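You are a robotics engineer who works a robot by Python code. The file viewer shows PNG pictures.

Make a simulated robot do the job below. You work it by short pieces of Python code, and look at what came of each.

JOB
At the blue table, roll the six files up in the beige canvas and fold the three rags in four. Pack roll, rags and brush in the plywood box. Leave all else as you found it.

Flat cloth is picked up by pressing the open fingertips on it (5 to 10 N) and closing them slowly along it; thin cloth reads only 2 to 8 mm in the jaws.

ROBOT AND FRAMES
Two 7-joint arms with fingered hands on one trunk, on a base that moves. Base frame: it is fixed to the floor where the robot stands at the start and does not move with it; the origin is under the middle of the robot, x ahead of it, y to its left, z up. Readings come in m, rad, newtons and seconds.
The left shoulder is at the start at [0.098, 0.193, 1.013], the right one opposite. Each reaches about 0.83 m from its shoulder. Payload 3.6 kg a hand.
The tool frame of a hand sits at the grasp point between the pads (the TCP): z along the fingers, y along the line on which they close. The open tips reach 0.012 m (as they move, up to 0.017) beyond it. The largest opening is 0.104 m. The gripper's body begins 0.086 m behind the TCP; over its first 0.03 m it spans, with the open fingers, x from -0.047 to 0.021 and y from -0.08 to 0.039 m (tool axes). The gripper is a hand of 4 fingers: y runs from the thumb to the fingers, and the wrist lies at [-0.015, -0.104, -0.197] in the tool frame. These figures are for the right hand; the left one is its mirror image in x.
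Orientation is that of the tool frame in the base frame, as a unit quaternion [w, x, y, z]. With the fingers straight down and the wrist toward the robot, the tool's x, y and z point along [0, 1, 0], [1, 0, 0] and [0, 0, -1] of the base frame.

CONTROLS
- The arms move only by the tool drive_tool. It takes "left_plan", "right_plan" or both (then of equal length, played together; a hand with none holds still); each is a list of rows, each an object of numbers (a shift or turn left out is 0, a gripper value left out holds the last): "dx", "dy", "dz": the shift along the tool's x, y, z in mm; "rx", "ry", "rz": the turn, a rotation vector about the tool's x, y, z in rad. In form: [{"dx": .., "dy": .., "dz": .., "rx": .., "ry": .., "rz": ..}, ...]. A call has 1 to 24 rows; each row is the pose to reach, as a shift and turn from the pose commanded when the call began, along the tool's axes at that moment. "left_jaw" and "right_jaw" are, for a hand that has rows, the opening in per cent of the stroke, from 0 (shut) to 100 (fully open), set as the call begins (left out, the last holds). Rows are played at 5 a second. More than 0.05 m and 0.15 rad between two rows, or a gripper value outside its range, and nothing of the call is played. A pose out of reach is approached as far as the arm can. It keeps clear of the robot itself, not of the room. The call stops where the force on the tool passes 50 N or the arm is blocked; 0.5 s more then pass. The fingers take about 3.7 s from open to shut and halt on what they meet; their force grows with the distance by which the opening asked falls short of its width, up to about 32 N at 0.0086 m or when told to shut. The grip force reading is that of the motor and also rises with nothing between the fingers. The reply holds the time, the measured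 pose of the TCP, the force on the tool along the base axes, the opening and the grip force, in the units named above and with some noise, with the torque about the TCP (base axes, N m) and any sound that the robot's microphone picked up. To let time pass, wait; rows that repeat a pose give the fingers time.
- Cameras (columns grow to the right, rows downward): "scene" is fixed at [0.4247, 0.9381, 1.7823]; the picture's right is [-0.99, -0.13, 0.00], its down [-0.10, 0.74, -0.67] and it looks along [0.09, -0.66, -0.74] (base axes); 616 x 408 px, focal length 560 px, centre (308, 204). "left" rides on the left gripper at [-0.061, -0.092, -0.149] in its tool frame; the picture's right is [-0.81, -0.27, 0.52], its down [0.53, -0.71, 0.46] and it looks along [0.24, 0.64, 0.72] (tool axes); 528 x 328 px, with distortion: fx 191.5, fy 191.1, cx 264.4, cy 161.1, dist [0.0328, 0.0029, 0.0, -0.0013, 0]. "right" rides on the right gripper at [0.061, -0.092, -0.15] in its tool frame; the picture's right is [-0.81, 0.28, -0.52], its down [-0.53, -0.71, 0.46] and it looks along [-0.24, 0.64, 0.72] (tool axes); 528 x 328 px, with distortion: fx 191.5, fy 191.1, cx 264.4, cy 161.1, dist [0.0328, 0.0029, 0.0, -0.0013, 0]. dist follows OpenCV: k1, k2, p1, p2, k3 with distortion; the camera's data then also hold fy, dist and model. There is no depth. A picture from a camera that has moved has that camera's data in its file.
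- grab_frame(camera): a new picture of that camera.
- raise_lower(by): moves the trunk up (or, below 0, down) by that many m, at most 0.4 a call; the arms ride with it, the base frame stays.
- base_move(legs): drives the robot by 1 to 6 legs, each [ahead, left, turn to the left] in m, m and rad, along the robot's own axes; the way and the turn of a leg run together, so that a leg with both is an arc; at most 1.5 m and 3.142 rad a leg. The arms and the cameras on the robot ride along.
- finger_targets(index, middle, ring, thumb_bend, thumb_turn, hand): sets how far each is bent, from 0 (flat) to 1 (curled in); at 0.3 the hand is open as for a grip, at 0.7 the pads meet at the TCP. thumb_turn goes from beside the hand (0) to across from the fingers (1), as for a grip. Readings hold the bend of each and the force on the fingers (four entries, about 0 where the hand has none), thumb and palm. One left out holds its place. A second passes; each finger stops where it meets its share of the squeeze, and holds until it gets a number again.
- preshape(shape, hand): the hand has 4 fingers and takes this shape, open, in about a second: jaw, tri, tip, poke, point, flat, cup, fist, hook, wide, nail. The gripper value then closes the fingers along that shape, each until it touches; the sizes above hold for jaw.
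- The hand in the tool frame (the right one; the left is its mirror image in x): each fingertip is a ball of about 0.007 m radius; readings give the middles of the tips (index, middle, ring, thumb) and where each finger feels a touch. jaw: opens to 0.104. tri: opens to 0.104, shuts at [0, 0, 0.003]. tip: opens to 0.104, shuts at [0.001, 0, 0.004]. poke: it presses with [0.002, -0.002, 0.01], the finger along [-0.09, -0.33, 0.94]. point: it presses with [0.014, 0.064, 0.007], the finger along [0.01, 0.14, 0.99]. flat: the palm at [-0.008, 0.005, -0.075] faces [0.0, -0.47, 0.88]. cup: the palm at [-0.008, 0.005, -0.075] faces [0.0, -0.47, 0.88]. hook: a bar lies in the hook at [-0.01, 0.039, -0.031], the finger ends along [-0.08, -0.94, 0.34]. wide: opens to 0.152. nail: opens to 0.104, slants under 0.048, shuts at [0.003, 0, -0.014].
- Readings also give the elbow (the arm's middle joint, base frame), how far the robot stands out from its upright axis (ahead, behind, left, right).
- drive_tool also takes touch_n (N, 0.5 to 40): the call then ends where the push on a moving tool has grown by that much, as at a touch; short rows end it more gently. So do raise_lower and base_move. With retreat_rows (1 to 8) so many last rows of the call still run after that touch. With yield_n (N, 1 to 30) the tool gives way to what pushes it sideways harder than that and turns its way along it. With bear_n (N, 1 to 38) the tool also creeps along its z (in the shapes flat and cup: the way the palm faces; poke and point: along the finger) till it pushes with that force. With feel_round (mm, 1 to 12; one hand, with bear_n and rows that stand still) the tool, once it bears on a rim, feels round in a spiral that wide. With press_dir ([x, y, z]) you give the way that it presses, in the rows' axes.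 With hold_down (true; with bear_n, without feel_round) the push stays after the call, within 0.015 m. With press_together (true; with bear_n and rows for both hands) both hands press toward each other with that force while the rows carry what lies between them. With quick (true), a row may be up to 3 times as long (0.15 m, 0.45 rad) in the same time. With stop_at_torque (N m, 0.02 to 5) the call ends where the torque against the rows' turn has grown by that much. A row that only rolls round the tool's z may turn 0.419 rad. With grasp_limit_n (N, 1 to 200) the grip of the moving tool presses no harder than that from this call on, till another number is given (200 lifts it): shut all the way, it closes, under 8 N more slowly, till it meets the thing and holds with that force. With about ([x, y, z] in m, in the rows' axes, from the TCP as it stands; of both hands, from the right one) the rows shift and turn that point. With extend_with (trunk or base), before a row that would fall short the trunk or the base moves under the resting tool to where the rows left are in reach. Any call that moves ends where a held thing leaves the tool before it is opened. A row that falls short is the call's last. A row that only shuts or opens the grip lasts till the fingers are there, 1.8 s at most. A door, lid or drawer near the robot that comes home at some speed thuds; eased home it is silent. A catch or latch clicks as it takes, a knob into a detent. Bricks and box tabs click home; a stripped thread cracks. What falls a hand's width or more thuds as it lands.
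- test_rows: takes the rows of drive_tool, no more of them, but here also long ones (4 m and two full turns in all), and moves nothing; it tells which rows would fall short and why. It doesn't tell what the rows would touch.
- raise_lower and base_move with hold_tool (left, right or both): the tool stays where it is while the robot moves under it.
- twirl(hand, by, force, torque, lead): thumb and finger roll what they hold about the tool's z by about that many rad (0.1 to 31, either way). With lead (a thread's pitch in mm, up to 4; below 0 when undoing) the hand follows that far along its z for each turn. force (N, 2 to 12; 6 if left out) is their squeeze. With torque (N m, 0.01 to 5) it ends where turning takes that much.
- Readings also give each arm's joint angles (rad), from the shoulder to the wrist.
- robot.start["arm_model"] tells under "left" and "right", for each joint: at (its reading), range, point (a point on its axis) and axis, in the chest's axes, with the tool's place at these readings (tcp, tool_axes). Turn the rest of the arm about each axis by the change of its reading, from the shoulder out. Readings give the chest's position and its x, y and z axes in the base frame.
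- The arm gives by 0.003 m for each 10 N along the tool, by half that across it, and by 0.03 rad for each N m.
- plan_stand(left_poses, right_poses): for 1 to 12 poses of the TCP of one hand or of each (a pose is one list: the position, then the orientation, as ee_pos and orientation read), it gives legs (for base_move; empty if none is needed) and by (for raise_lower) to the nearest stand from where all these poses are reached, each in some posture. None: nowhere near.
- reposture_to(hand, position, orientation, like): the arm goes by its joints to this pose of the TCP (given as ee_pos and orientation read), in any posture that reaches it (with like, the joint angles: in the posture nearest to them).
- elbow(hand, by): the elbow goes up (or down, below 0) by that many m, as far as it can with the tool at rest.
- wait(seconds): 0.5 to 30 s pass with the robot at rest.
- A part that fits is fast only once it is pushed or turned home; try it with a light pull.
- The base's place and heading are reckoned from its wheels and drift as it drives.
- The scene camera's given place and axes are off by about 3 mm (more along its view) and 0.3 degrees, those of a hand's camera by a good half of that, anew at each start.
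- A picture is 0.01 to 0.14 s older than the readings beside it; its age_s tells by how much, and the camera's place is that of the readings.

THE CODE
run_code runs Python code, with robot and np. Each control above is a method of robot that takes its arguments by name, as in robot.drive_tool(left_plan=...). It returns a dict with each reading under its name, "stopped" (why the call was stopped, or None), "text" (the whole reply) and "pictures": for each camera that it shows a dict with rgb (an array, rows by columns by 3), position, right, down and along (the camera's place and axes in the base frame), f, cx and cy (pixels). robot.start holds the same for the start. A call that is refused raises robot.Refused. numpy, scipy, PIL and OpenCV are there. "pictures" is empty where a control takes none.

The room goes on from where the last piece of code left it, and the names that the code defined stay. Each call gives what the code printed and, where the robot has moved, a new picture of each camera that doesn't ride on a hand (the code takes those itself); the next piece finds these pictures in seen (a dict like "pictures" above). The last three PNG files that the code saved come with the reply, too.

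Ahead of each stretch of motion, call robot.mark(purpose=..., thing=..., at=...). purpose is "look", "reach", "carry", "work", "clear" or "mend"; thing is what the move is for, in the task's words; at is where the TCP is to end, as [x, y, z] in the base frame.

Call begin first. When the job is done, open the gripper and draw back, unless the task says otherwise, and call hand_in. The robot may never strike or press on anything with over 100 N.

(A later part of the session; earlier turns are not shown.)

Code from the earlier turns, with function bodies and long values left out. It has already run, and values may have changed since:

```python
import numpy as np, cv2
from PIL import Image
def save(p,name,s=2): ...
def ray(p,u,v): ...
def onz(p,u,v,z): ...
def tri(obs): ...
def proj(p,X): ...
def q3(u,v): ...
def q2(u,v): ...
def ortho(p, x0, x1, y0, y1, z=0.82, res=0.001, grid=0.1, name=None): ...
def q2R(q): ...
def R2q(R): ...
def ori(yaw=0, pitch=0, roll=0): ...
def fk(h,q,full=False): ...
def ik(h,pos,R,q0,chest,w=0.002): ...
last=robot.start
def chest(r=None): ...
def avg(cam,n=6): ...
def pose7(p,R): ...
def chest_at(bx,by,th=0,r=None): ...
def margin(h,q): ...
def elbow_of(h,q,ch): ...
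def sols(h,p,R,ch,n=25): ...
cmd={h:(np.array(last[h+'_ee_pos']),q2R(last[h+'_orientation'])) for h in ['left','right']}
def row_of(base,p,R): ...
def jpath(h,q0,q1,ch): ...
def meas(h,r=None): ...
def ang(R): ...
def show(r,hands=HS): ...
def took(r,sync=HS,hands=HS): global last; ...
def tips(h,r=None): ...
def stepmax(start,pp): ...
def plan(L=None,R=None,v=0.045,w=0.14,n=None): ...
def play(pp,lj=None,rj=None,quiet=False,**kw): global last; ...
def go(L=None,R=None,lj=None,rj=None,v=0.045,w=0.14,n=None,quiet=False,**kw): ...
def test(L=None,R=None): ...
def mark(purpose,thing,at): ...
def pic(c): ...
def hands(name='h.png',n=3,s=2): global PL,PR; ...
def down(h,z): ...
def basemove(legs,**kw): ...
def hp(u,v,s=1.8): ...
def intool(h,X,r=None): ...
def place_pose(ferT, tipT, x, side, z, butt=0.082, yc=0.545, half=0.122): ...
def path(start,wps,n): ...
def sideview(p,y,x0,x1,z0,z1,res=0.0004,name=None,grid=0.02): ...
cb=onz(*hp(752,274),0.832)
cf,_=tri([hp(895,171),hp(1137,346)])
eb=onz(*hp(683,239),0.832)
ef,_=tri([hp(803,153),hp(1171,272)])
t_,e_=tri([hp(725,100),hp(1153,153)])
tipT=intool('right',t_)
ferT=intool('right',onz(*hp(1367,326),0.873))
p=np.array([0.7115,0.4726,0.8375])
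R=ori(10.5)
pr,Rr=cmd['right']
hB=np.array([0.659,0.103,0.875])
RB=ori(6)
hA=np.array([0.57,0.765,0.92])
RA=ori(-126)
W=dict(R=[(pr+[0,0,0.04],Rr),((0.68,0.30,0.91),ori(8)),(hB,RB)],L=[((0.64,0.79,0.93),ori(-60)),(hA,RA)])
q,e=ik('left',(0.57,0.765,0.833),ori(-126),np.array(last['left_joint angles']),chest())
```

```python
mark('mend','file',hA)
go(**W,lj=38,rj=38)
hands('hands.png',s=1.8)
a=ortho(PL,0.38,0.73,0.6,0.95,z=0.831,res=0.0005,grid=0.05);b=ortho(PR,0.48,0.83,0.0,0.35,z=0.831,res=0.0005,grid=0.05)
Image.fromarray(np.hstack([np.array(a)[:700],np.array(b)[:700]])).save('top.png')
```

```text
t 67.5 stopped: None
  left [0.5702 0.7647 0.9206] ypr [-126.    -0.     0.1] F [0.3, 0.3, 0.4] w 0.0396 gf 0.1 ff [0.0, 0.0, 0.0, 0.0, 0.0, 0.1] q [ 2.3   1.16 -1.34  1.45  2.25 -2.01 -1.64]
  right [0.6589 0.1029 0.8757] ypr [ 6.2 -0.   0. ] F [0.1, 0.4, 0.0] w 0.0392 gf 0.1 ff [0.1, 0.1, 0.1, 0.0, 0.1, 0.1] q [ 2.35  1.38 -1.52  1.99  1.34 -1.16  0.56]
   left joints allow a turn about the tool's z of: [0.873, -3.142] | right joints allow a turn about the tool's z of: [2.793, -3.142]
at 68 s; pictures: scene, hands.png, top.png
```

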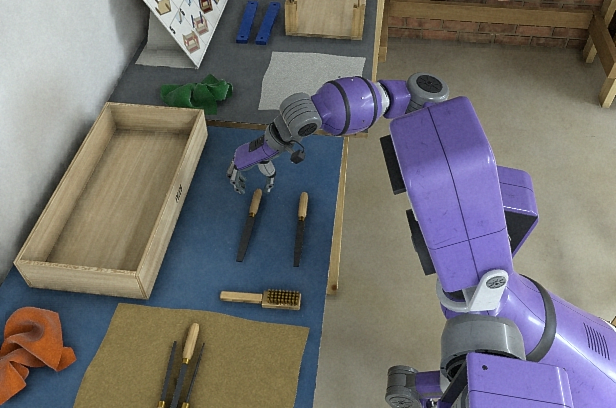

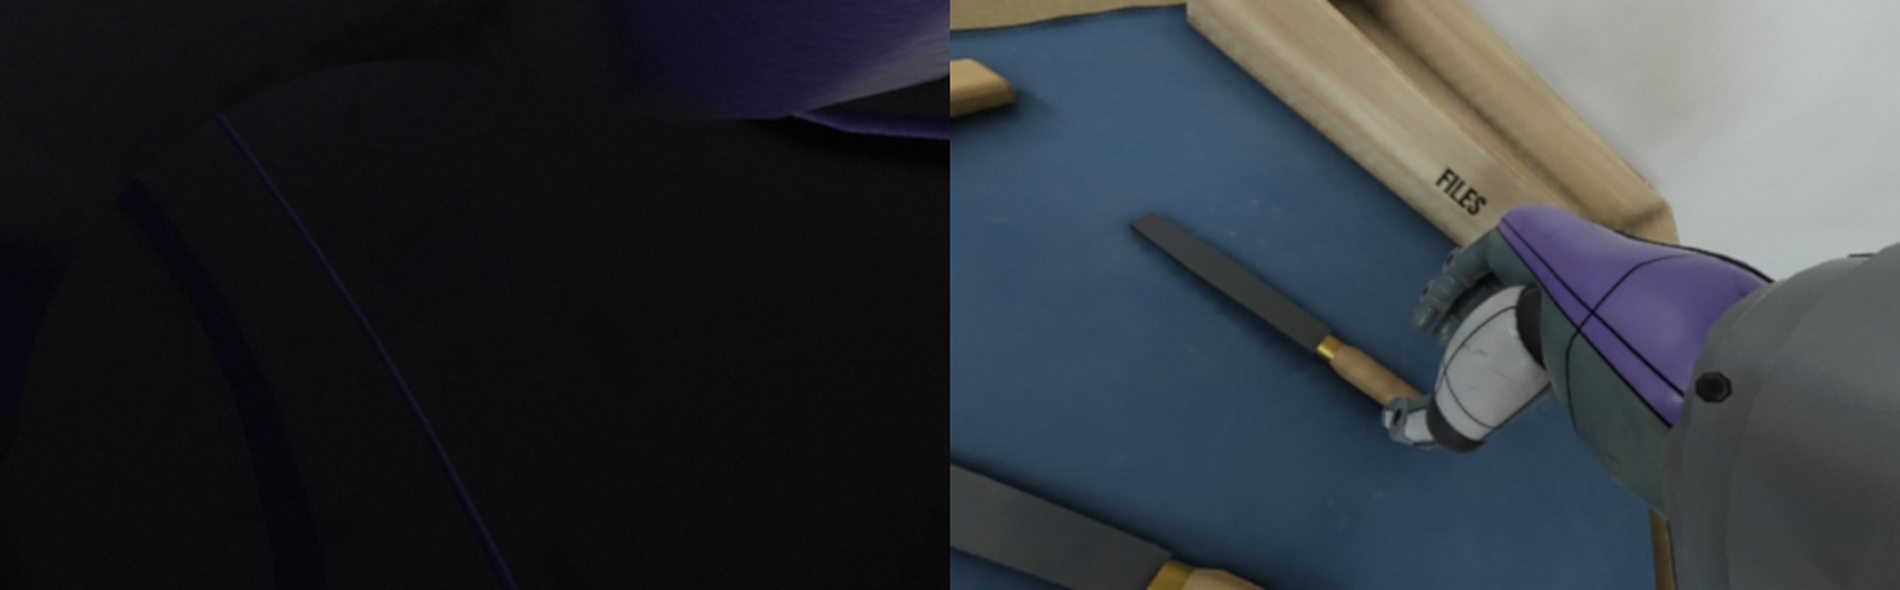

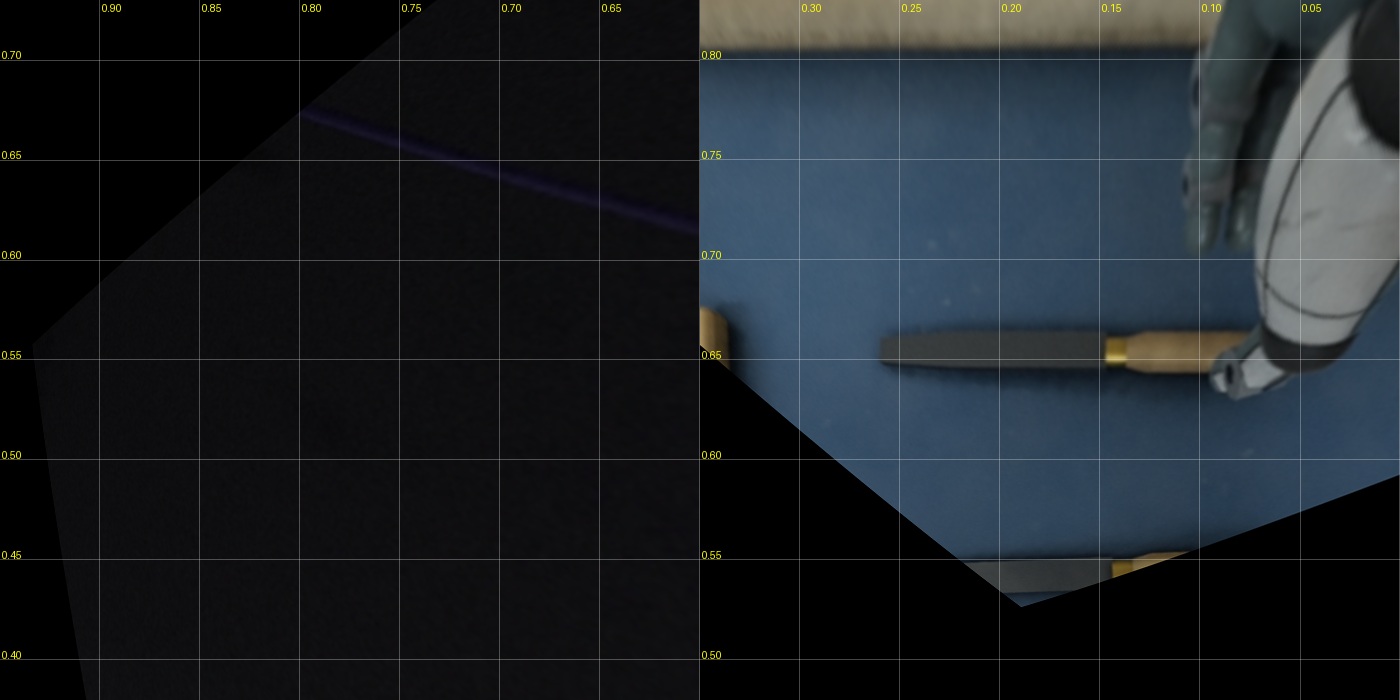

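```python
gB=np.array([0.656,0.111,0.8322]);RB=ori(6)
mark('look','fallen file',(0.575,0.79,0.92))
go(L=[((0.575,0.79,0.92),ori(-75))],R=[(gB+[0,0,0.025],RB),(gB+[0,0,0.004],RB)])
mark('reach','file',gB)
r=go(R=[(gB,RB)],n=1,quiet=True)
go(R=[(gB,RB)],rj=0,n=1,grasp_limit_n=14)
print(last['right_fingertips'])
hands('hands.png',s=1.8)
ortho(PL,0.38,0.73,0.6,0.95,z=0.831,res=0.0005,grid=0.05,name='top.png')
```

```text
t 69.8 stopped: None
  left [0.5751 0.7897 0.9206] ypr [-74.9  -0.1  -0.1] F [-0.2, -0.2, 0.8] w 0.0396 gf 0.0 ff [0.1, 0.0, 0.0, 0.0, 0.0, 0.0] q [ 2.26  1.44 -1.27  1.65  2.17 -1.57 -1.  ]
  right [0.6557 0.111  0.8367] ypr [ 6.2 -0.   0. ] F [0.1, 0.3, 0.1] w 0.0392 gf 0.0 ff [0.1, 0.0, 0.1, 0.1, 0.1, 0.0] q [ 2.27  1.38 -1.56  2.04  1.24 -1.08  0.63]
   left joints allow a turn about the tool's z of: [1.571, -2.269] | right joints allow a turn about the tool's z of: [2.618, -3.316]
t 72.3 stopped: None
  right [0.6556 0.1109 0.8321] ypr [ 6.2 -0.   0. ] F [0.5, 0.1, -0.3] w 0.0137 gf 14.4 ff [8.3, 2.7, 2.5, 0.0, 13.3, 0.0] q [ 2.26  1.39 -1.56  2.04  1.23 -1.07  0.64]
   right joints allow a turn about the tool's z of: [2.618, -3.316]
[[0.006, 0.0141, 0.0032], [-0.0108, 0.0117, 0.0023], [-0.027, 0.0087, 0.0007], [0.0011, -0.0138, 0.0032]]
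at 72 s; pictures: scene, hands.png, top.png
```

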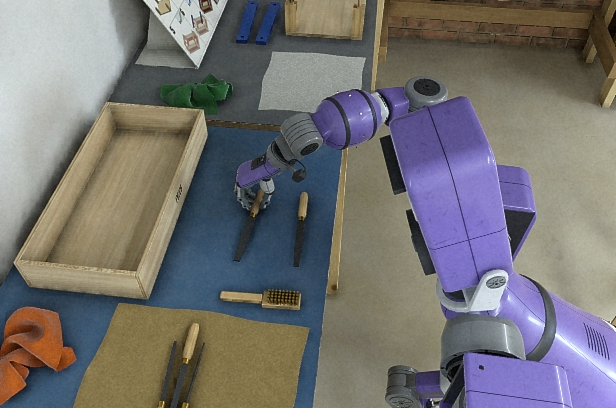

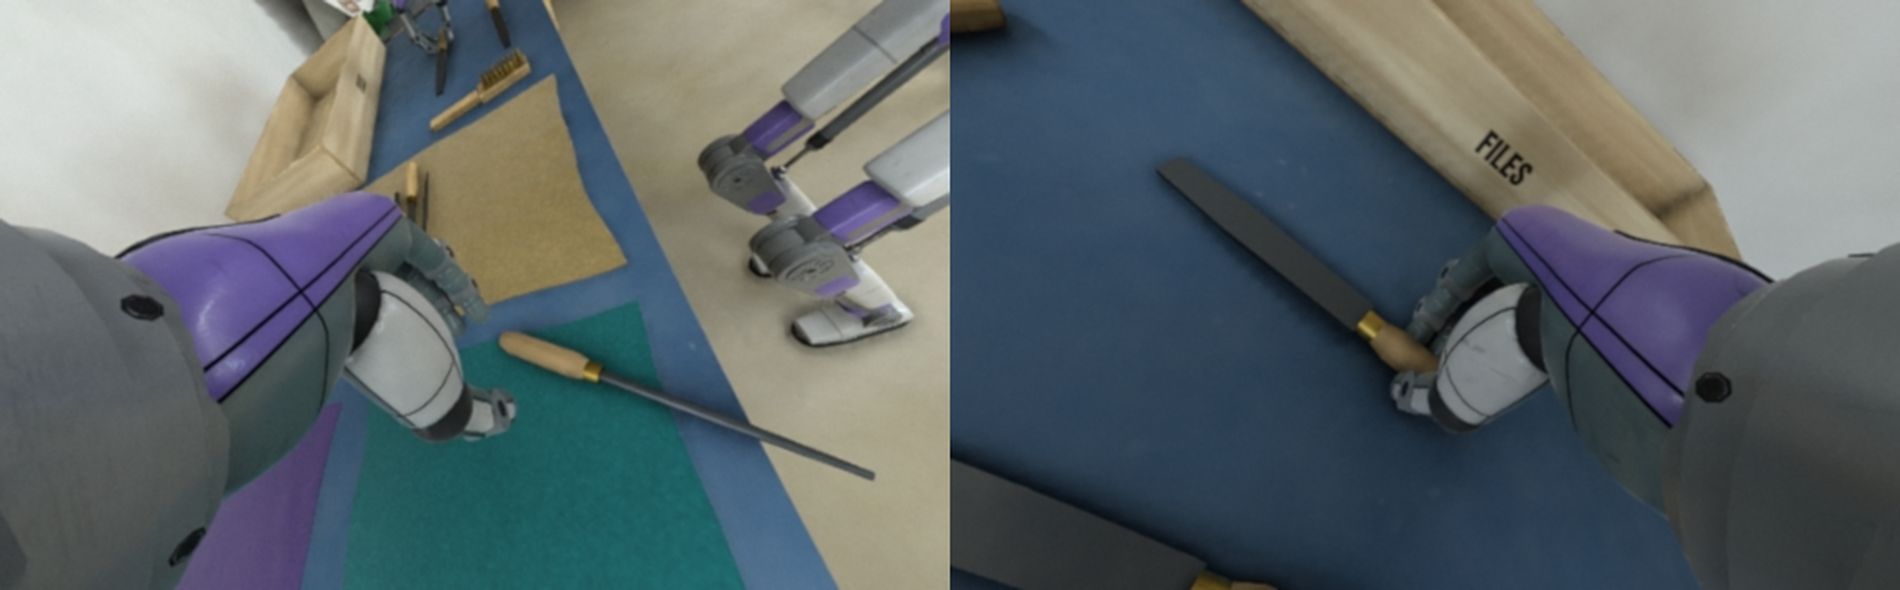

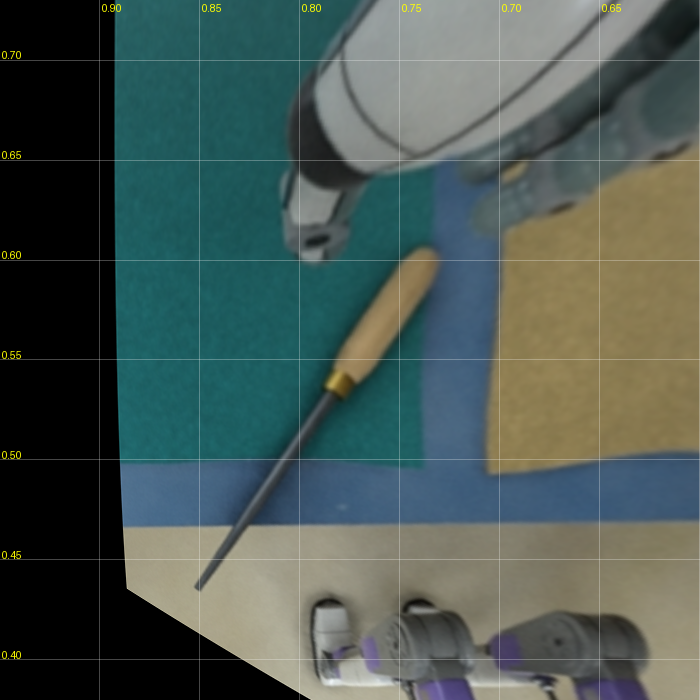

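```python
tipT=intool('right',onz(*hp(1170,163),0.824));ferT=intool('right',onz(*hp(1370,326),0.830));print(tipT,ferT)
pB,RB2=place_pose(ferT,tipT,0.747,-1,0.837);print(pB,ang(RB2))
gA=np.array([0.569,0.7585,0.833]);RA=ori(-124)
pr,Rr=cmd['right']
mark('carry','files',pB)
go(L=[(gA+[0,0,0.05],RA),(gA+[0,0,0.010],RA)],R=[(pr+[0,0.005,0.035],Rr),((0.72,0.25,0.885),RB2),(pB+[0,0,0.03],RB2)],v=0.04)
hands('hands.png',s=1.8)
```

```text
[0.1505 0.0258 0.0081] [0.0314 0.0002 0.0021]
[0.7534 0.4742 0.837 ] [12.1 -0.   0. ]
t 75.4 stopped: None
  left [0.5693 0.7581 0.843 ] ypr [-124.1   -0.2   -0.1] F [0.3, 0.0, 1.0] w 0.0396 gf 0.0 ff [0.1, 0.1, 0.0, 0.0, 0.0, 0.1] q [ 2.16  1.21 -1.39  1.54  2.18 -1.83 -1.71]
  right [0.7528 0.4744 0.8669] ypr [12.   0.2 -0.3] F [0.3, 0.2, -1.2] w 0.0133 gf 14.2 ff [7.9, 2.9, 2.7, 0.1, 13.7, 0.1] q [ 2.36  0.27 -1.59  1.49  1.13 -1.27  1.09]
   left joints allow a turn about the tool's z of: [1.571, -4.363] | right joints allow a turn about the tool's z of: [1.396, -1.571]
at 75 s; pictures: scene, hands.png
```

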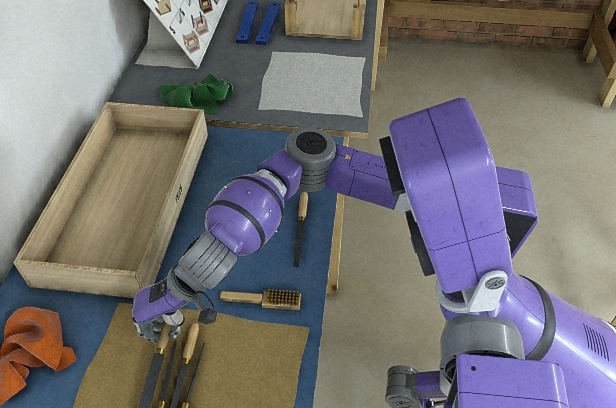

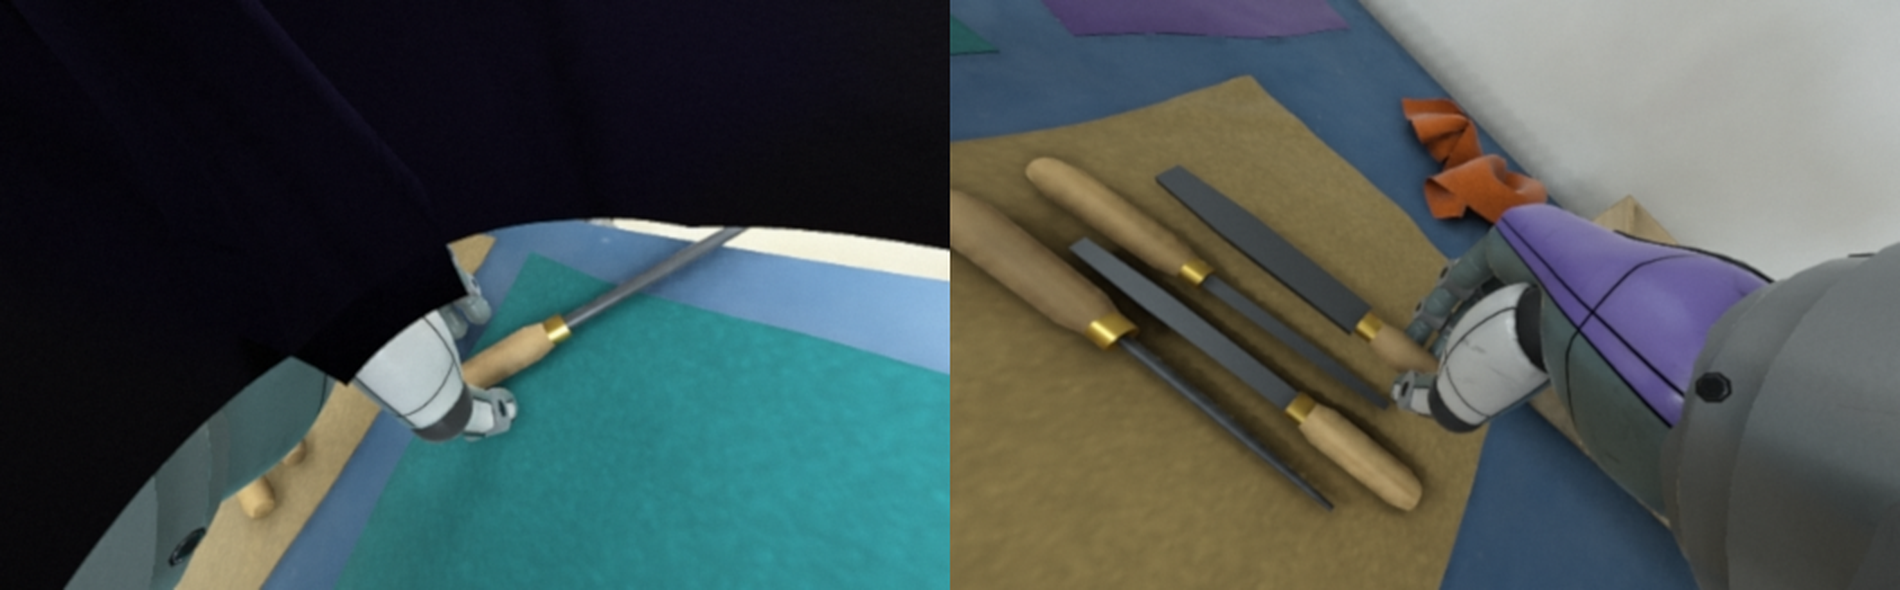

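```python
for nm,uv,z in [('Fbutt',(1410,500),0.831),('Ffer',(1300,407),0.831),('Ftip',(1078,243),0.827),('Ebutt',(1033,165),0.832),('Efer',(1195,273),0.831),('Etip',(1385,403),0.825),('Cfer',(1110,330),0.831),('Ctip',(1331,506),0.824),('Btip',(1168,175),0.865),('Bfer',(1370,327),0.865)]:
    print(nm,onz(*hp(*uv),z))
pB=np.array([0.7515,0.4742,0.8362])
r=go(L=down('left',0.830),R=[(pB,RB2)],n=7,touch_n=2.5)
```

```text
Fbutt [0.7053 0.4295 0.831 ]
Ffer [0.7062 0.504  0.831 ]
Ftip [0.7038 0.6273 0.827 ]
Ebutt [0.7166 0.6645 0.832 ]
Efer [0.7244 0.5877 0.831 ]
Etip [0.739  0.4669 0.825 ]
Cfer [0.6838 0.5854 0.831 ]
Ctip [0.6833 0.4619 0.824 ]
Btip [0.737  0.6173 0.865 ]
Bfer [0.7457 0.5051 0.865 ]
t 77.5 stopped: stopped in row 7 (left hand): the force on the tool changed by as much as was asked; the commanded pose now lies on the row's line, as far along as the tool got
  left [0.5693 0.7582 0.8328] ypr [-124.1   -0.2   -0.1] F [0.4, -0.1, 1.6] w 0.04 gf 0.0 ff [0.0, 0.0, 0.0, 0.1, 0.0, 0.0] q [ 2.13  1.21 -1.39  1.54  2.17 -1.81 -1.73]
  right [0.7519 0.4741 0.8408] ypr [12.   0.1 -0.2] F [0.2, 0.2, -1.3] w 0.0133 gf 13.2 ff [7.9, 2.9, 2.8, 0.0, 13.6, 0.1] q [ 2.31  0.28 -1.6   1.51  1.08 -1.25  1.12]
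   left joints allow a turn about the tool's z of: [1.571, -4.363] | right joints allow a turn about the tool's z of: [1.396, -1.571] | stopped in row 7 (left hand): the force on the tool changed by as much as was asked; the commanded pose now lies on the row's line, as far along as the tool got
at 77 s; pictures: scene
```

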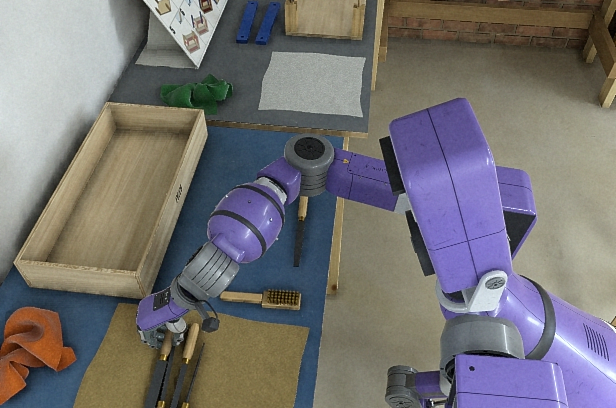

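```python
go(L=down('left',0.8335),R=[((0.752,0.4742,0.8368),ori(10.5))],lj=0,n=3,grasp_limit_n=10)
print(last['left_fingertips'])
mark('clear','file',cmd['right'][0]+[0,0,0.04])
go(R=down('right',0.8368),rj=28,n=4)
hands('hands.png',s=1.8)
```

```text
t 78.5 stopped: None
  left [0.5692 0.758  0.8332] ypr [-124.1   -0.2   -0.1] F [0.0, -0.6, 1.7] w 0.0185 gf 0.1 ff [0.1, 0.1, 0.0, 0.0, 0.1, 0.0] q [ 2.13  1.21 -1.39  1.54  2.17 -1.81 -1.72]
  right [0.7518 0.474  0.8369] ypr [10.7 -0.3  0.4] F [0.3, 0.3, -1.0] w 0.0122 gf 10.0 ff [6.2, 2.1, 2.6, 0.0, 10.9, 0.1] q [ 2.3   0.27 -1.6   1.51  1.08 -1.26  1.14]
   left joints allow a turn about the tool's z of: [1.571, -4.363] | right joints allow a turn about the tool's z of: [1.396, -1.745]
[[-0.0058, 0.0132, 0.0056], [0.0108, 0.0147, 0.0043], [0.0279, 0.0166, -0.0001], [0.0001, -0.019, 0.0033]]
t 80.5 stopped: None
  right [0.7517 0.474  0.837 ] ypr [10.7 -0.3  0.4] F [0.3, 0.1, -0.2] w 0.0278 gf 0.2 ff [0.0, 0.0, 0.0, 0.1, 0.0, 0.0] q [ 2.3   0.27 -1.6   1.51  1.08 -1.26  1.14]
   right joints allow a turn about the tool's z of: [1.396, -1.745]
at 81 s; pictures: scene, hands.png
```

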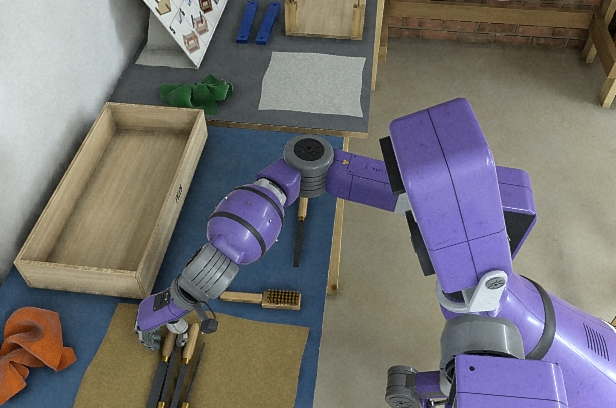

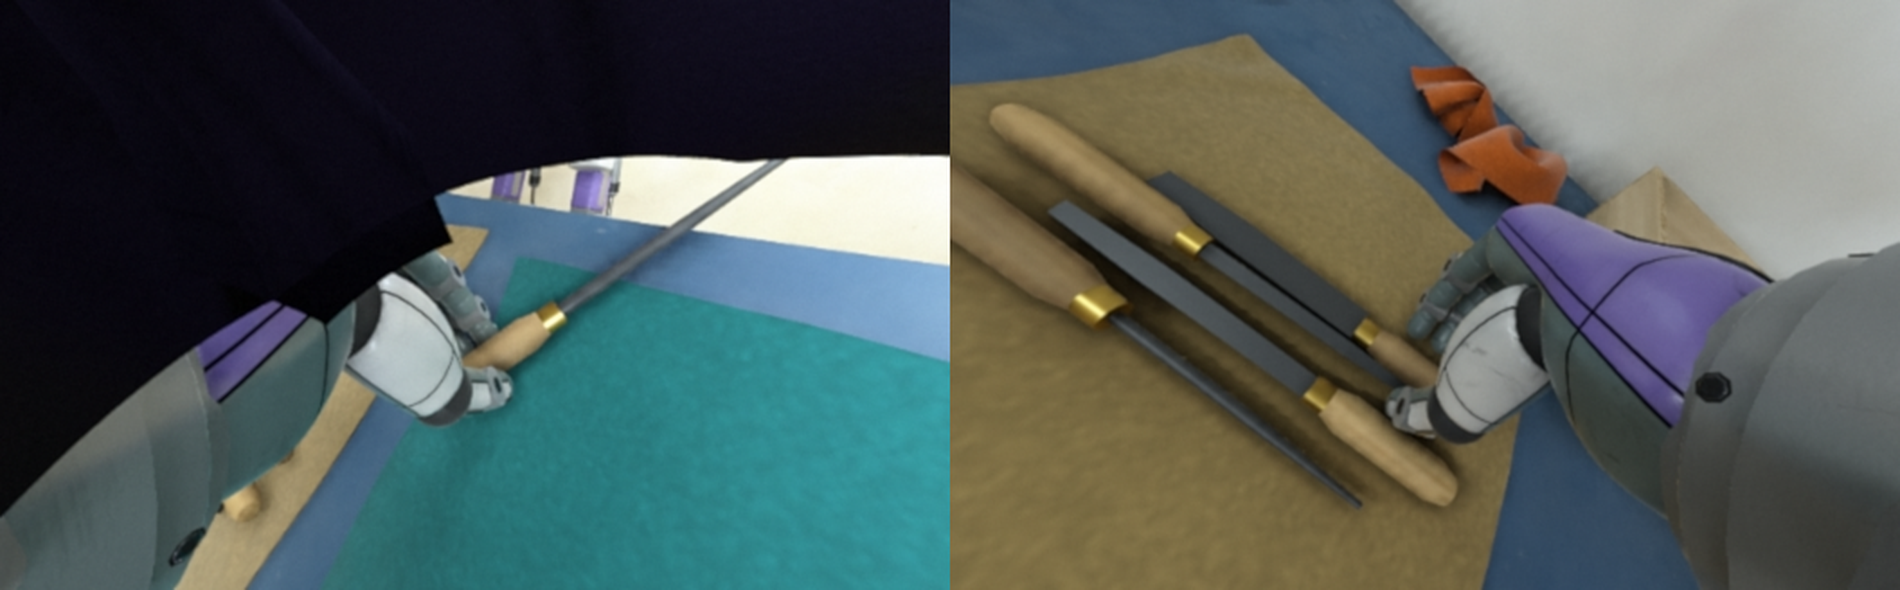

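```python
print(last['left_grip_width'],last['left_grip_force'],last['left_finger forces'],last['left_fingertips'])
pl,Rl=cmd['left'];pr,Rr=cmd['right']
gD=np.array([0.5455,0.107,0.8322]);RD=ori(12)
W=dict(L=[(pl+[0,0,0.03],Rl),((0.62,0.73,0.875),ori(-70)),((0.702,0.625,0.872),ori(-7))],R=[(pr+[0,0,0.045],Rr),((0.62,0.24,0.915),ori(11)),(gD+[0,0,0.045],RD)])
test(**W)
mark('carry','file',(0.702,0.625,0.85))
go(**W,rj=38,w=0.13)
hands('hands.png',s=1.8)
```

```text
0.0107 10.2 [6.8, 1.5, 2.4, 0.1, 10.5, 0.0] [[-0.0057, 0.0106, 0.0048], [0.0114, 0.0102, 0.0023], [0.028, 0.007, -0.0002], [-0.0007, -0.0181, 0.0032]]
every row is in reach
t 84.7 stopped: None
  left [0.702  0.6254 0.8723] ypr [-7.  -0.1 -0.4] F [0.6, -0.3, 0.3] w 0.0104 gf 10.3 ff [6.7, 1.4, 2.2, 0.0, 10.4, 0.0] q [ 2.32  1.02 -1.49  1.96  1.2  -1.26  0.87]
  right [0.5454 0.1065 0.8773] ypr [12.3 -0.1  0.3] F [0.1, 0.5, -0.7] w 0.0366 gf 0.0 ff [0.0, 0.1, 0.0, 0.1, 0.0, 0.0] q [ 2.34  1.71 -1.42  2.35  1.48 -1.18  0.46]
   left joints allow a turn about the tool's z of: [3.142, -2.793] | right joints allow a turn about the tool's z of: [2.269, -3.491]
at 85 s; pictures: scene, hands.png
```

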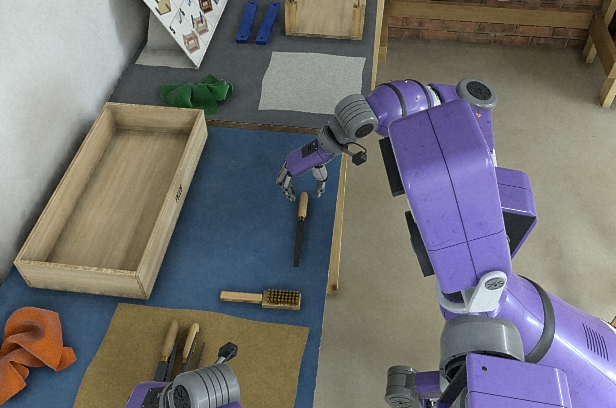

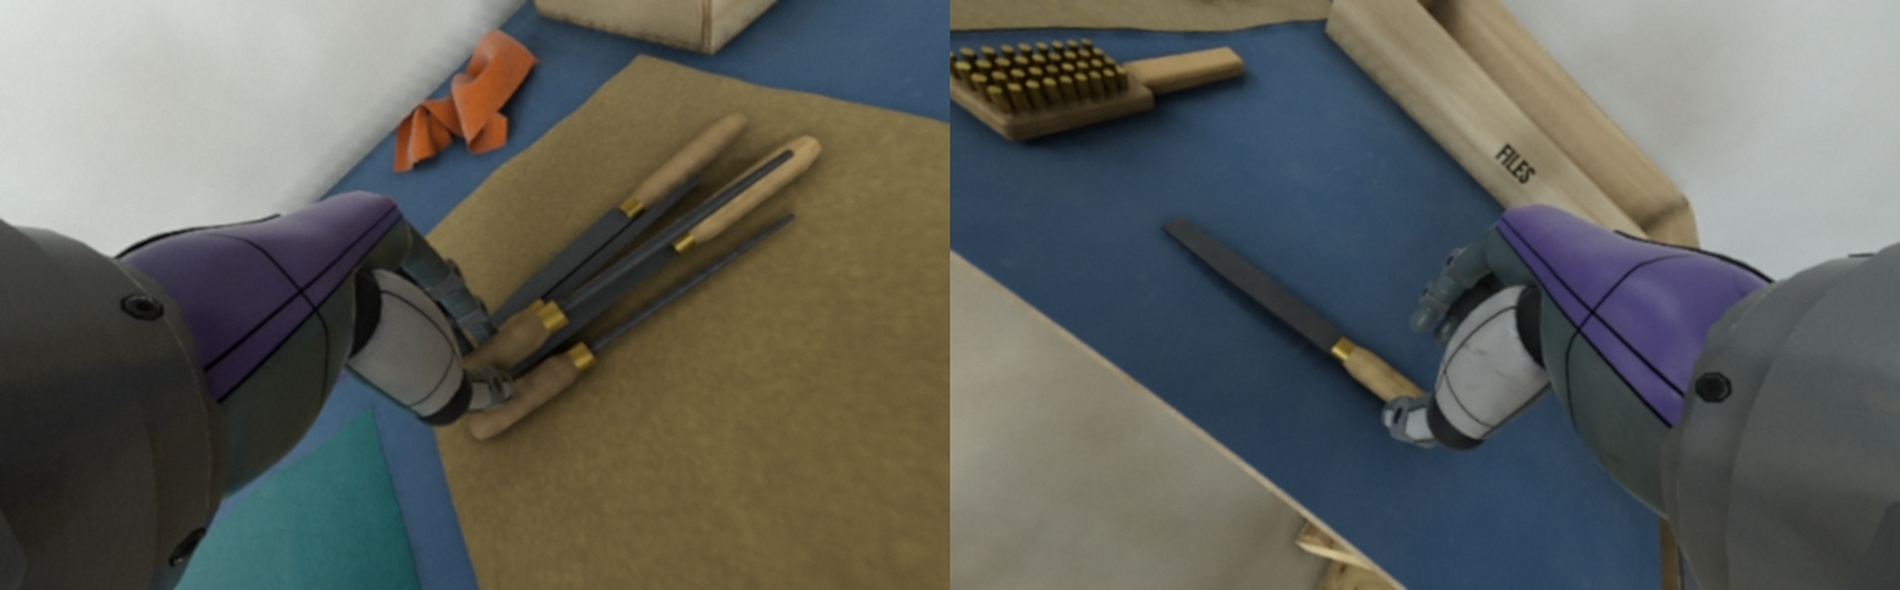

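```python
At=onz(*hp(789,154),0.870);Af=onz(*hp(550,317),0.870);print(At,Af,intool('left',At),intool('left',Af))
print('C',onz(*hp(478,430),0.831),onz(*hp(580,357),0.831),'F',onz(*hp(684,243),0.831),onz(*hp(812,145),0.831),'B',onz(*hp(632,208),0.831),onz(*hp(740,120),0.831))
print('D',onz(*hp(1343,351),0.830),onz(*hp(1172,225),0.823),onz(*hp(1415,398),0.831))
```

```text
[0.693  0.4616 0.87  ] [0.6979 0.5836 0.87  ] [-0.1637  0.0109  0.0035] [-0.0419  0.001   0.0026]
C [0.6889 0.6605 0.831 ] [0.6891 0.5854 0.831 ] F [0.709  0.5006 0.831 ] [0.7122 0.4235 0.831 ] B [0.7512 0.5014 0.831 ] [0.7545 0.423  0.831 ]
D [0.5419 0.1377 0.83  ] [0.537  0.2579 0.823 ] [0.549  0.0835 0.831 ]
at 85 s; pictures: none, as the robot has not moved
```

```python
gD=np.array([0.5465,0.107,0.8322]);RD=ori(10)
pA=np.array([0.7105,0.6235,0.856]);RA=ori(-7)
go(L=[(pA,RA)],R=[(gD+[0,0,0.02],RD),(gD,RD)],n=5,quiet=True)
mark('reach','file',gD)
go(R=[(gD,RD)],rj=0,n=1,grasp_limit_n=13)
mark('carry','file',pA)
r=go(L=down('left',0.842),n=4,touch_n=1.5)
hands('hands.png',s=1.8)
```

```text
t 88.0 stopped: None
  right [0.5465 0.1067 0.8326] ypr [10.4 -0.1  0.3] F [-0.2, 0.7, 0.6] w 0.0092 gf 13.8 ff [10.2, 2.8, 1.7, 0.0, 13.9, 0.1] q [ 2.24  1.73 -1.5   2.38  1.32 -1.06  0.54]
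   right joints allow a turn about the tool's z of: [2.269, -3.665]
t 89.2 stopped: stopped in row 4 (left hand): the force on the tool changed by as much as was asked; the commanded pose now lies on the row's line, as far along as the tool got
  left [0.7106 0.6237 0.8508] ypr [-7.1 -0.2 -0.4] F [0.4, 0.0, 1.7] w 0.0104 gf 9.8 ff [6.8, 1.5, 2.2, 0.0, 11.8, 0.0] q [ 2.26  1.   -1.5   1.93  1.15 -1.22  0.88]
   left joints allow a turn about the tool's z of: [2.443, -2.793] | stopped in row 4 (left hand): the force on the tool changed by as much as was asked; the commanded pose now lies on the row's line, as far along as the tool got
at 89 s; pictures: scene, hands.png
```

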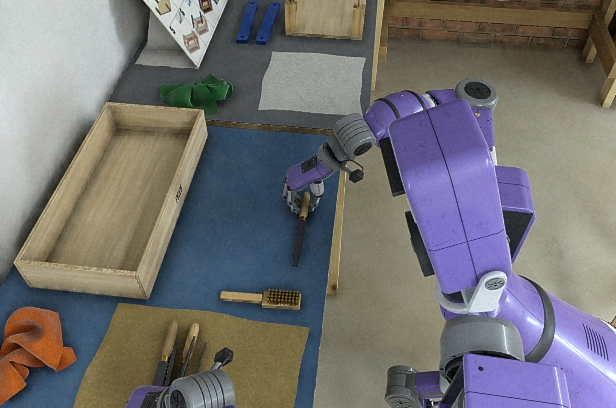

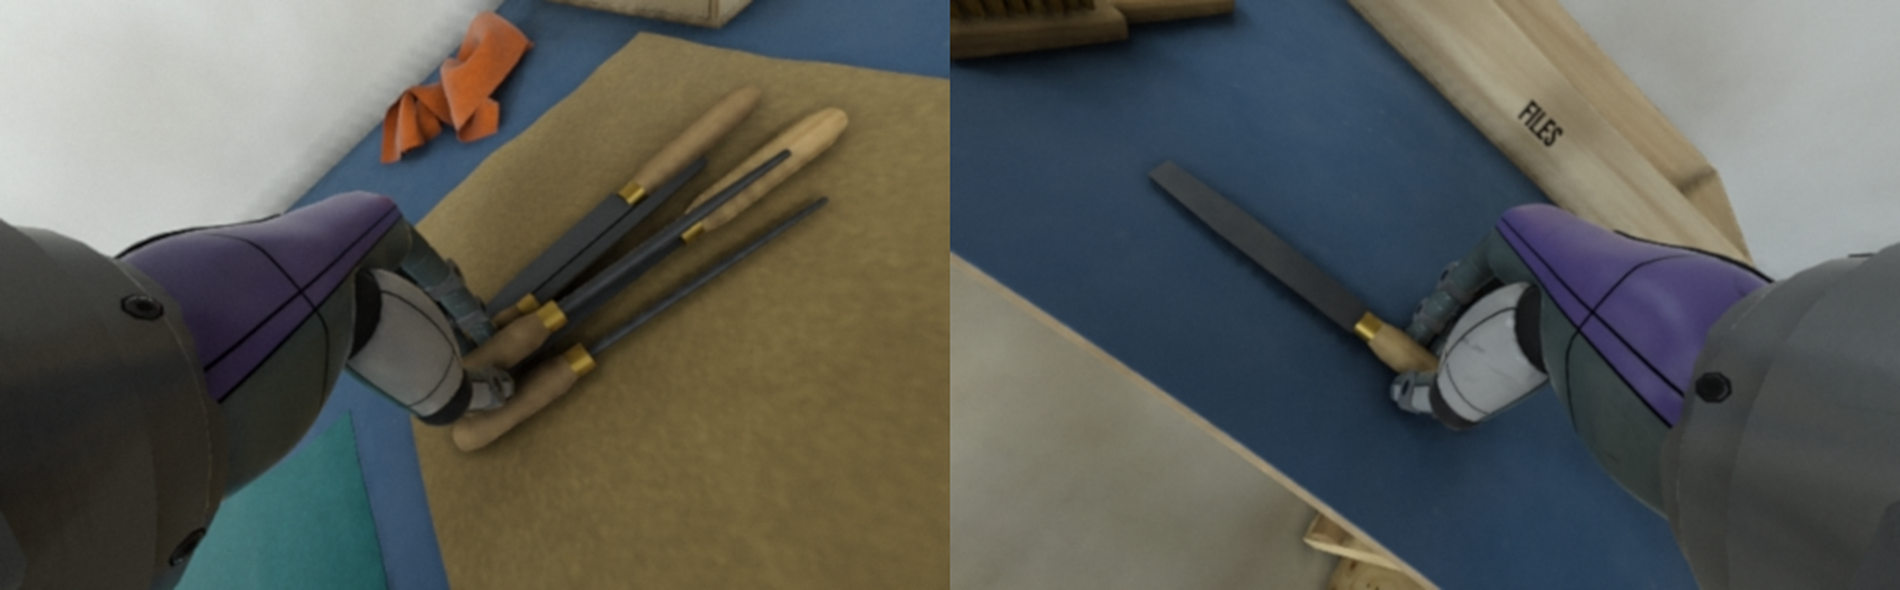

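```python
print(last['right_fingertips'],last['right_grip_width'])
mark('clear','file',(0.76,0.78,0.92))
go(L=down('left',0.852),lj=25,n=3,quiet=True)
pl,Rl=cmd['left'];pr,Rr=cmd['right']
tipT=intool('right',onz(*hp(1159,169),0.824));ferT=intool('right',onz(*hp(1368,326),0.830));print(tipT,ferT)
pD,RD2=place_pose(ferT,tipT,0.729,-1,0.872);print(pD,ang(RD2))
mark('carry','file',pD)
go(L=[(pl+[0,0,0.04],Rl),((0.76,0.78,0.92),ori(-5))],R=[(pr+[0.005,0,0.03],Rr),((0.69,0.20,0.878),RD2),(pD,RD2)],v=0.04,lj=50)
hands('hands.png',s=1.8)
```

```text
[[0.0041, 0.0144, 0.0042], [-0.0116, 0.0118, 0.0034], [-0.0277, 0.0091, 0.0004], [-0.0007, -0.0151, 0.0026]] 0.0092
[0.1515 0.0199 0.0091] [ 0.0322 -0.0002  0.0026]
[0.7345 0.4732 0.872 ] [ 9.6 -0.   0. ]
t 94.4 stopped: None
  left [0.7596 0.7804 0.9201] ypr [-5.1  0.2  0.3] F [0.9, -0.4, 0.5] w 0.0514 gf 0.1 ff [0.0, 0.0, 0.0, 0.0, 0.0, 0.0] q [ 2.34  1.09 -1.39  1.48  1.4  -1.24  0.31]
  right [0.7321 0.4739 0.8733] ypr [ 9.8 -0.   0.4] F [0.1, 0.0, -1.1] w 0.0096 gf 13.1 ff [8.3, 3.9, 2.0, 0.0, 13.7, 0.0] q [ 2.31  0.29 -1.48  1.58  1.07 -1.4   1.15]
   left joints allow a turn about the tool's z of: [1.222, -2.269] | right joints allow a turn about the tool's z of: [1.571, -1.92]
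at 94 s; pictures: scene, hands.png
```

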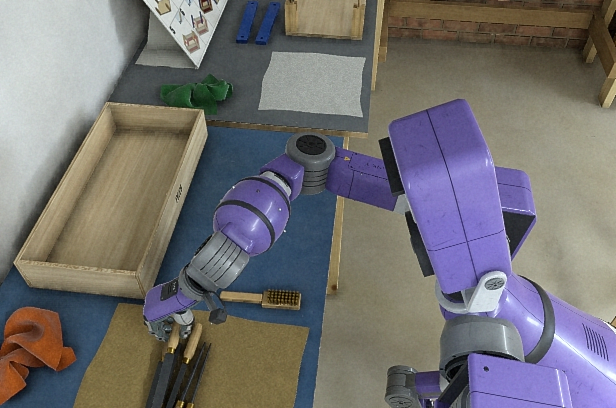

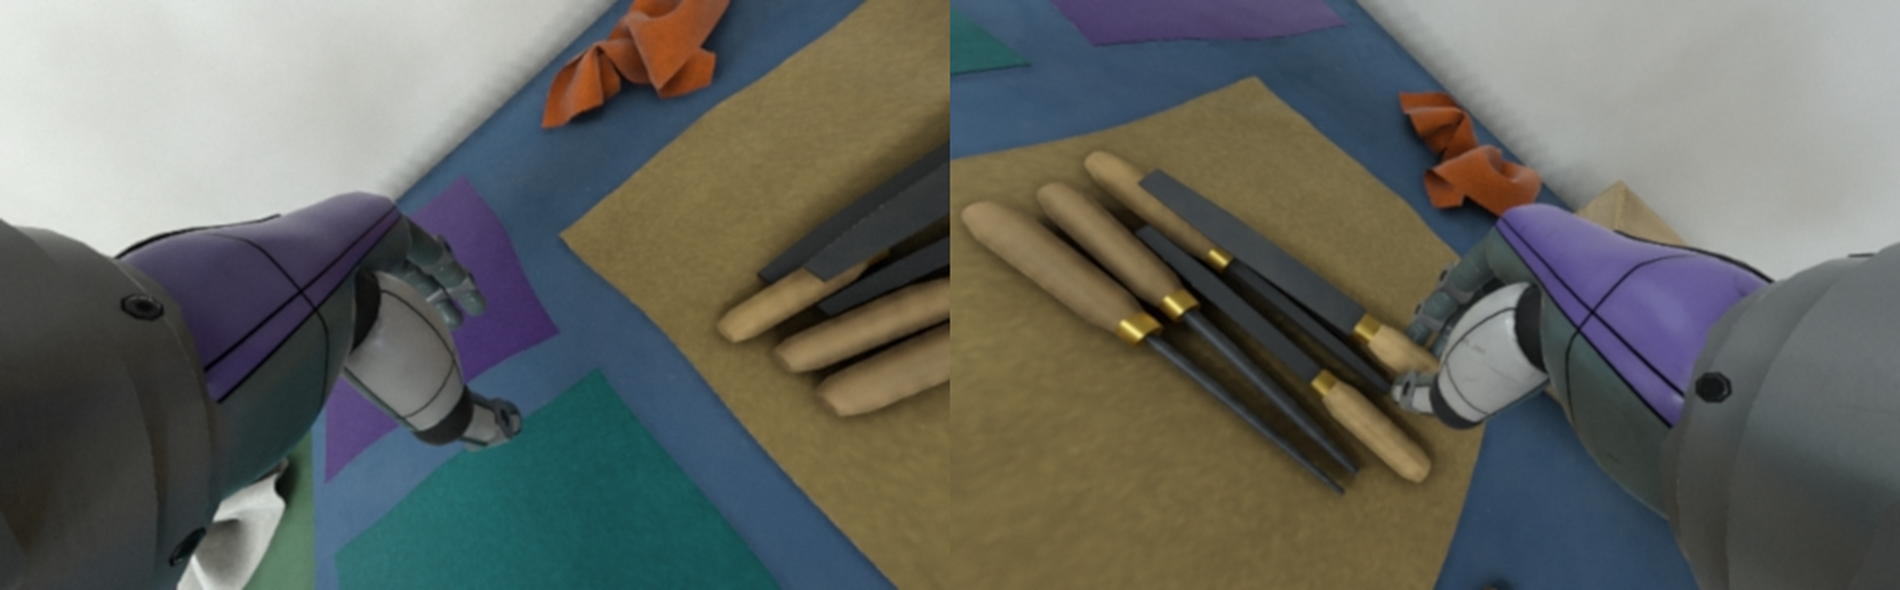

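```python
for nm,uv,z in [('Cbutt',(972,212),0.831),('Cfer',(1137,326),0.831),('Ctip',(1342,490),0.824),('Abutt',(1045,192),0.831),('Afer',(1180,303),0.831),('Atip',(1357,470),0.824),('Ebutt',(1092,160),0.831),('Efer',(1218,258),0.831),('Fbutt',(1420,472),0.831),('Ffer',(1324,382),0.831),('Ftip',(1143,231),0.83),('Dtip',(1147,177),0.868),('Dfer',(1368,328),0.870)]:
    print(nm,onz(*hp(*uv),z))
print(tri([hp(1147,177),hp(815,272)]))
```

```text
Cbutt [0.6764 0.6605 0.831 ]
Cfer [0.6757 0.5855 0.831 ]
Ctip [0.6711 0.4613 0.824 ]
Abutt [0.6997 0.6589 0.831 ]
Afer [0.6945 0.583  0.831 ]
Atip [0.6825 0.4596 0.824 ]
Ebutt [0.7263 0.667  0.831 ]
Efer [0.7254 0.5912 0.831 ]
Fbutt [0.699 0.429 0.831]
Ffer [0.706  0.5029 0.831 ]
Ftip [0.7127 0.6235 0.83  ]
Dtip [0.7172 0.623  0.868 ]
Dfer [0.7261 0.5049 0.87  ]
(array([0.7234, 0.6268, 0.8628]), [0.0029, 0.0029])
at 94 s; pictures: none, as the robot has not moved
```

```python
R=ori(10.5)
go(R=[((0.7305,0.4735,0.857),R)],n=2,quiet=True)
r=go(R=down('right',0.84),n=5,touch_n=1.5)
mark('clear','file',cmd['right'][0]+[0,0,0.05])
go(R=down('right',cmd['right'][0][2]+0.001),rj=25,n=3,quiet=True)
hands('hands.png',s=1.8)
```

```text
t 96.5 stopped: stopped in row 4 (right hand): the force on the tool changed by as much as was asked; the commanded pose now lies on the row's line, as far along as the tool got
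  right [0.7289 0.4735 0.8501] ypr [10.6 -0.2  0.3] F [0.0, 0.3, -0.4] w 0.0096 gf 12.6 ff [8.9, 3.4, 2.4, 0.0, 15.0, 0.0] q [ 2.28  0.3  -1.52  1.61  1.04 -1.36  1.17]
   right joints allow a turn about the tool's z of: [1.571, -1.92] | stopped in row 4 (right hand): the force on the tool changed by as much as was asked; the commanded pose now lies on the row's line, as far along as the tool got
at 98 s; pictures: scene, hands.png
```

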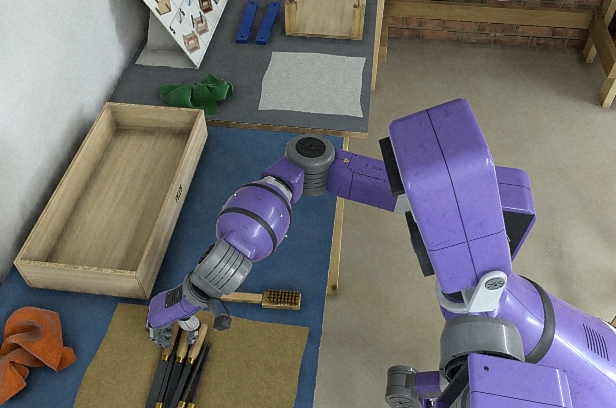

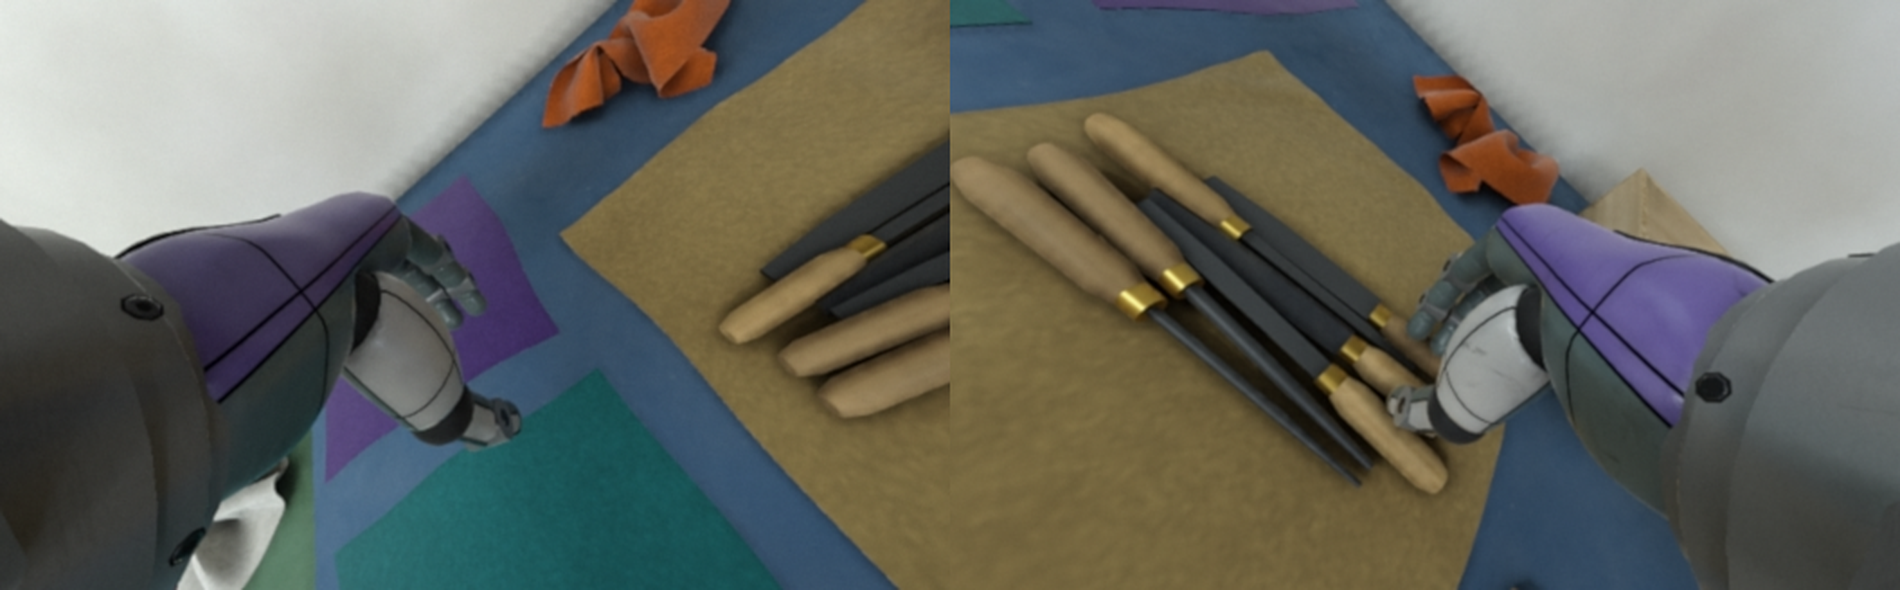

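```python
mark('reach','beige canvas',(0.86,0.455,0.84))
took(robot.raise_lower(by=0.13));print(last['chest position'],last['chest axes'],last['trunk travel left (down, up)'],last['robot x, y, heading'])
for bx in [0.12,0.16,0.2]:
    ch=chest_at(bx,0.545);print(bx)
    for nm,p,R in [('pinch',(0.86,0.455,0.832),ori(0)),('end',(0.63,0.455,0.845),ori(0,30)),('back',(0.68,0.455,0.85),ori(0,-40)),('back2',(0.60,0.455,0.85),ori(0,-40)),('fw',(0.56,0.455,0.85),ori(0,35))]:
        q,e=ik('right',p,R,np.array([2.0,0.4,-1.4,1.6,1.0,-1.2,1.2]),ch)
        print('  ',nm,q.round(2),round(e,4),round(margin('right',q).min(),2),elbow_of('right',q,ch).round(2))
```

```text
t 100.5 stopped: None
  left [0.7601 0.7809 1.0495] ypr [-4.9  0.1  0.2] F [0.2, -0.6, 0.8] w 0.0514 gf 0.0 ff [0.0, 0.1, 0.1, 0.0, 0.1, 0.0] q [ 1.82  0.87 -0.68  1.35  1.07 -1.52  0.16]
  right [0.729  0.4739 0.9803] ypr [10.7 -0.3  0.5] F [0.5, 0.5, -0.3] w 0.0274 gf 0.1 ff [0.0, 0.1, 0.0, 0.0, 0.1, 0.0] q [ 1.78  0.15 -0.97  1.5   0.66 -1.65  0.82]
[0.1828, 0.4271, 1.144] [[0.8606, -0.001, -0.5092], [0.0011, 1.0, -0.0001], [0.5092, -0.0005, 0.8606]] [-0.367, 0.169] [0.1244, 0.4255, -0.004]
0.12
   pinch [ 1.89  0.24 -1.49  0.8   0.98 -0.92  0.74] 0.0001 0.64 [0.5  0.31 1.07]
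   end [ 1.6   0.78 -1.69  2.26 -0.18 -1.5   1.67] 0.0001 0.26 [0.41 0.16 1.01]
   back [ 1.89  0.37 -1.4   1.11  1.39 -1.61  0.73] 0.0 0.4 [0.49 0.27 1.08]
   back2 [ 1.89  0.57 -1.47  1.58  1.43 -1.58  1.01] 0.0 0.42 [0.47 0.21 1.08]
   fw [ 1.53  0.78 -1.84  2.45 -0.45 -1.73  1.71] 0.0001 0.07 [0.4  0.16 1.  ]
0.16
   pinch [ 1.89  0.39 -1.54  1.14  0.9  -1.01  0.94] 0.0 0.79 [0.53 0.26 1.07]
   end [ 1.58  0.79 -1.75  2.37 -0.25 -1.61  1.69] 0.0001 0.14 [0.44 0.15 1.01]
   back [ 1.89  0.48 -1.44  1.37  1.42 -1.6   0.88] 0.0 0.41 [0.52 0.24 1.08]
   back2 [ 1.89  0.64 -1.5   1.77  1.44 -1.57  1.13] 0.0 0.44 [0.5  0.19 1.08]
   fw [ 1.46  0.73 -1.91  2.49 -0.59 -1.86  1.69] 0.0088 0.02 [0.43 0.17 0.97]
0.2
   pinch [ 1.88  0.49 -1.56  1.39  0.83 -1.09  1.09] 0.0 0.9 [0.56 0.23 1.07]
   end [ 1.54  0.78 -1.82  2.48 -0.33 -1.73  1.7 ] 0.0001 0.04 [0.48 0.16 1.  ]
   back [ 1.89  0.57 -1.47  1.58  1.43 -1.58  1.01] 0.0 0.42 [0.55 0.21 1.08]
   back2 [ 1.9   0.7  -1.53  1.95  1.44 -1.56  1.25] 0.0 0.45 [0.53 0.18 1.08]
   fw [ 1.33  0.67 -1.98  2.49 -0.8  -1.99  1.64] 0.0227 0.02 [0.46 0.18 0.94]
at 100 s; pictures: scene
```

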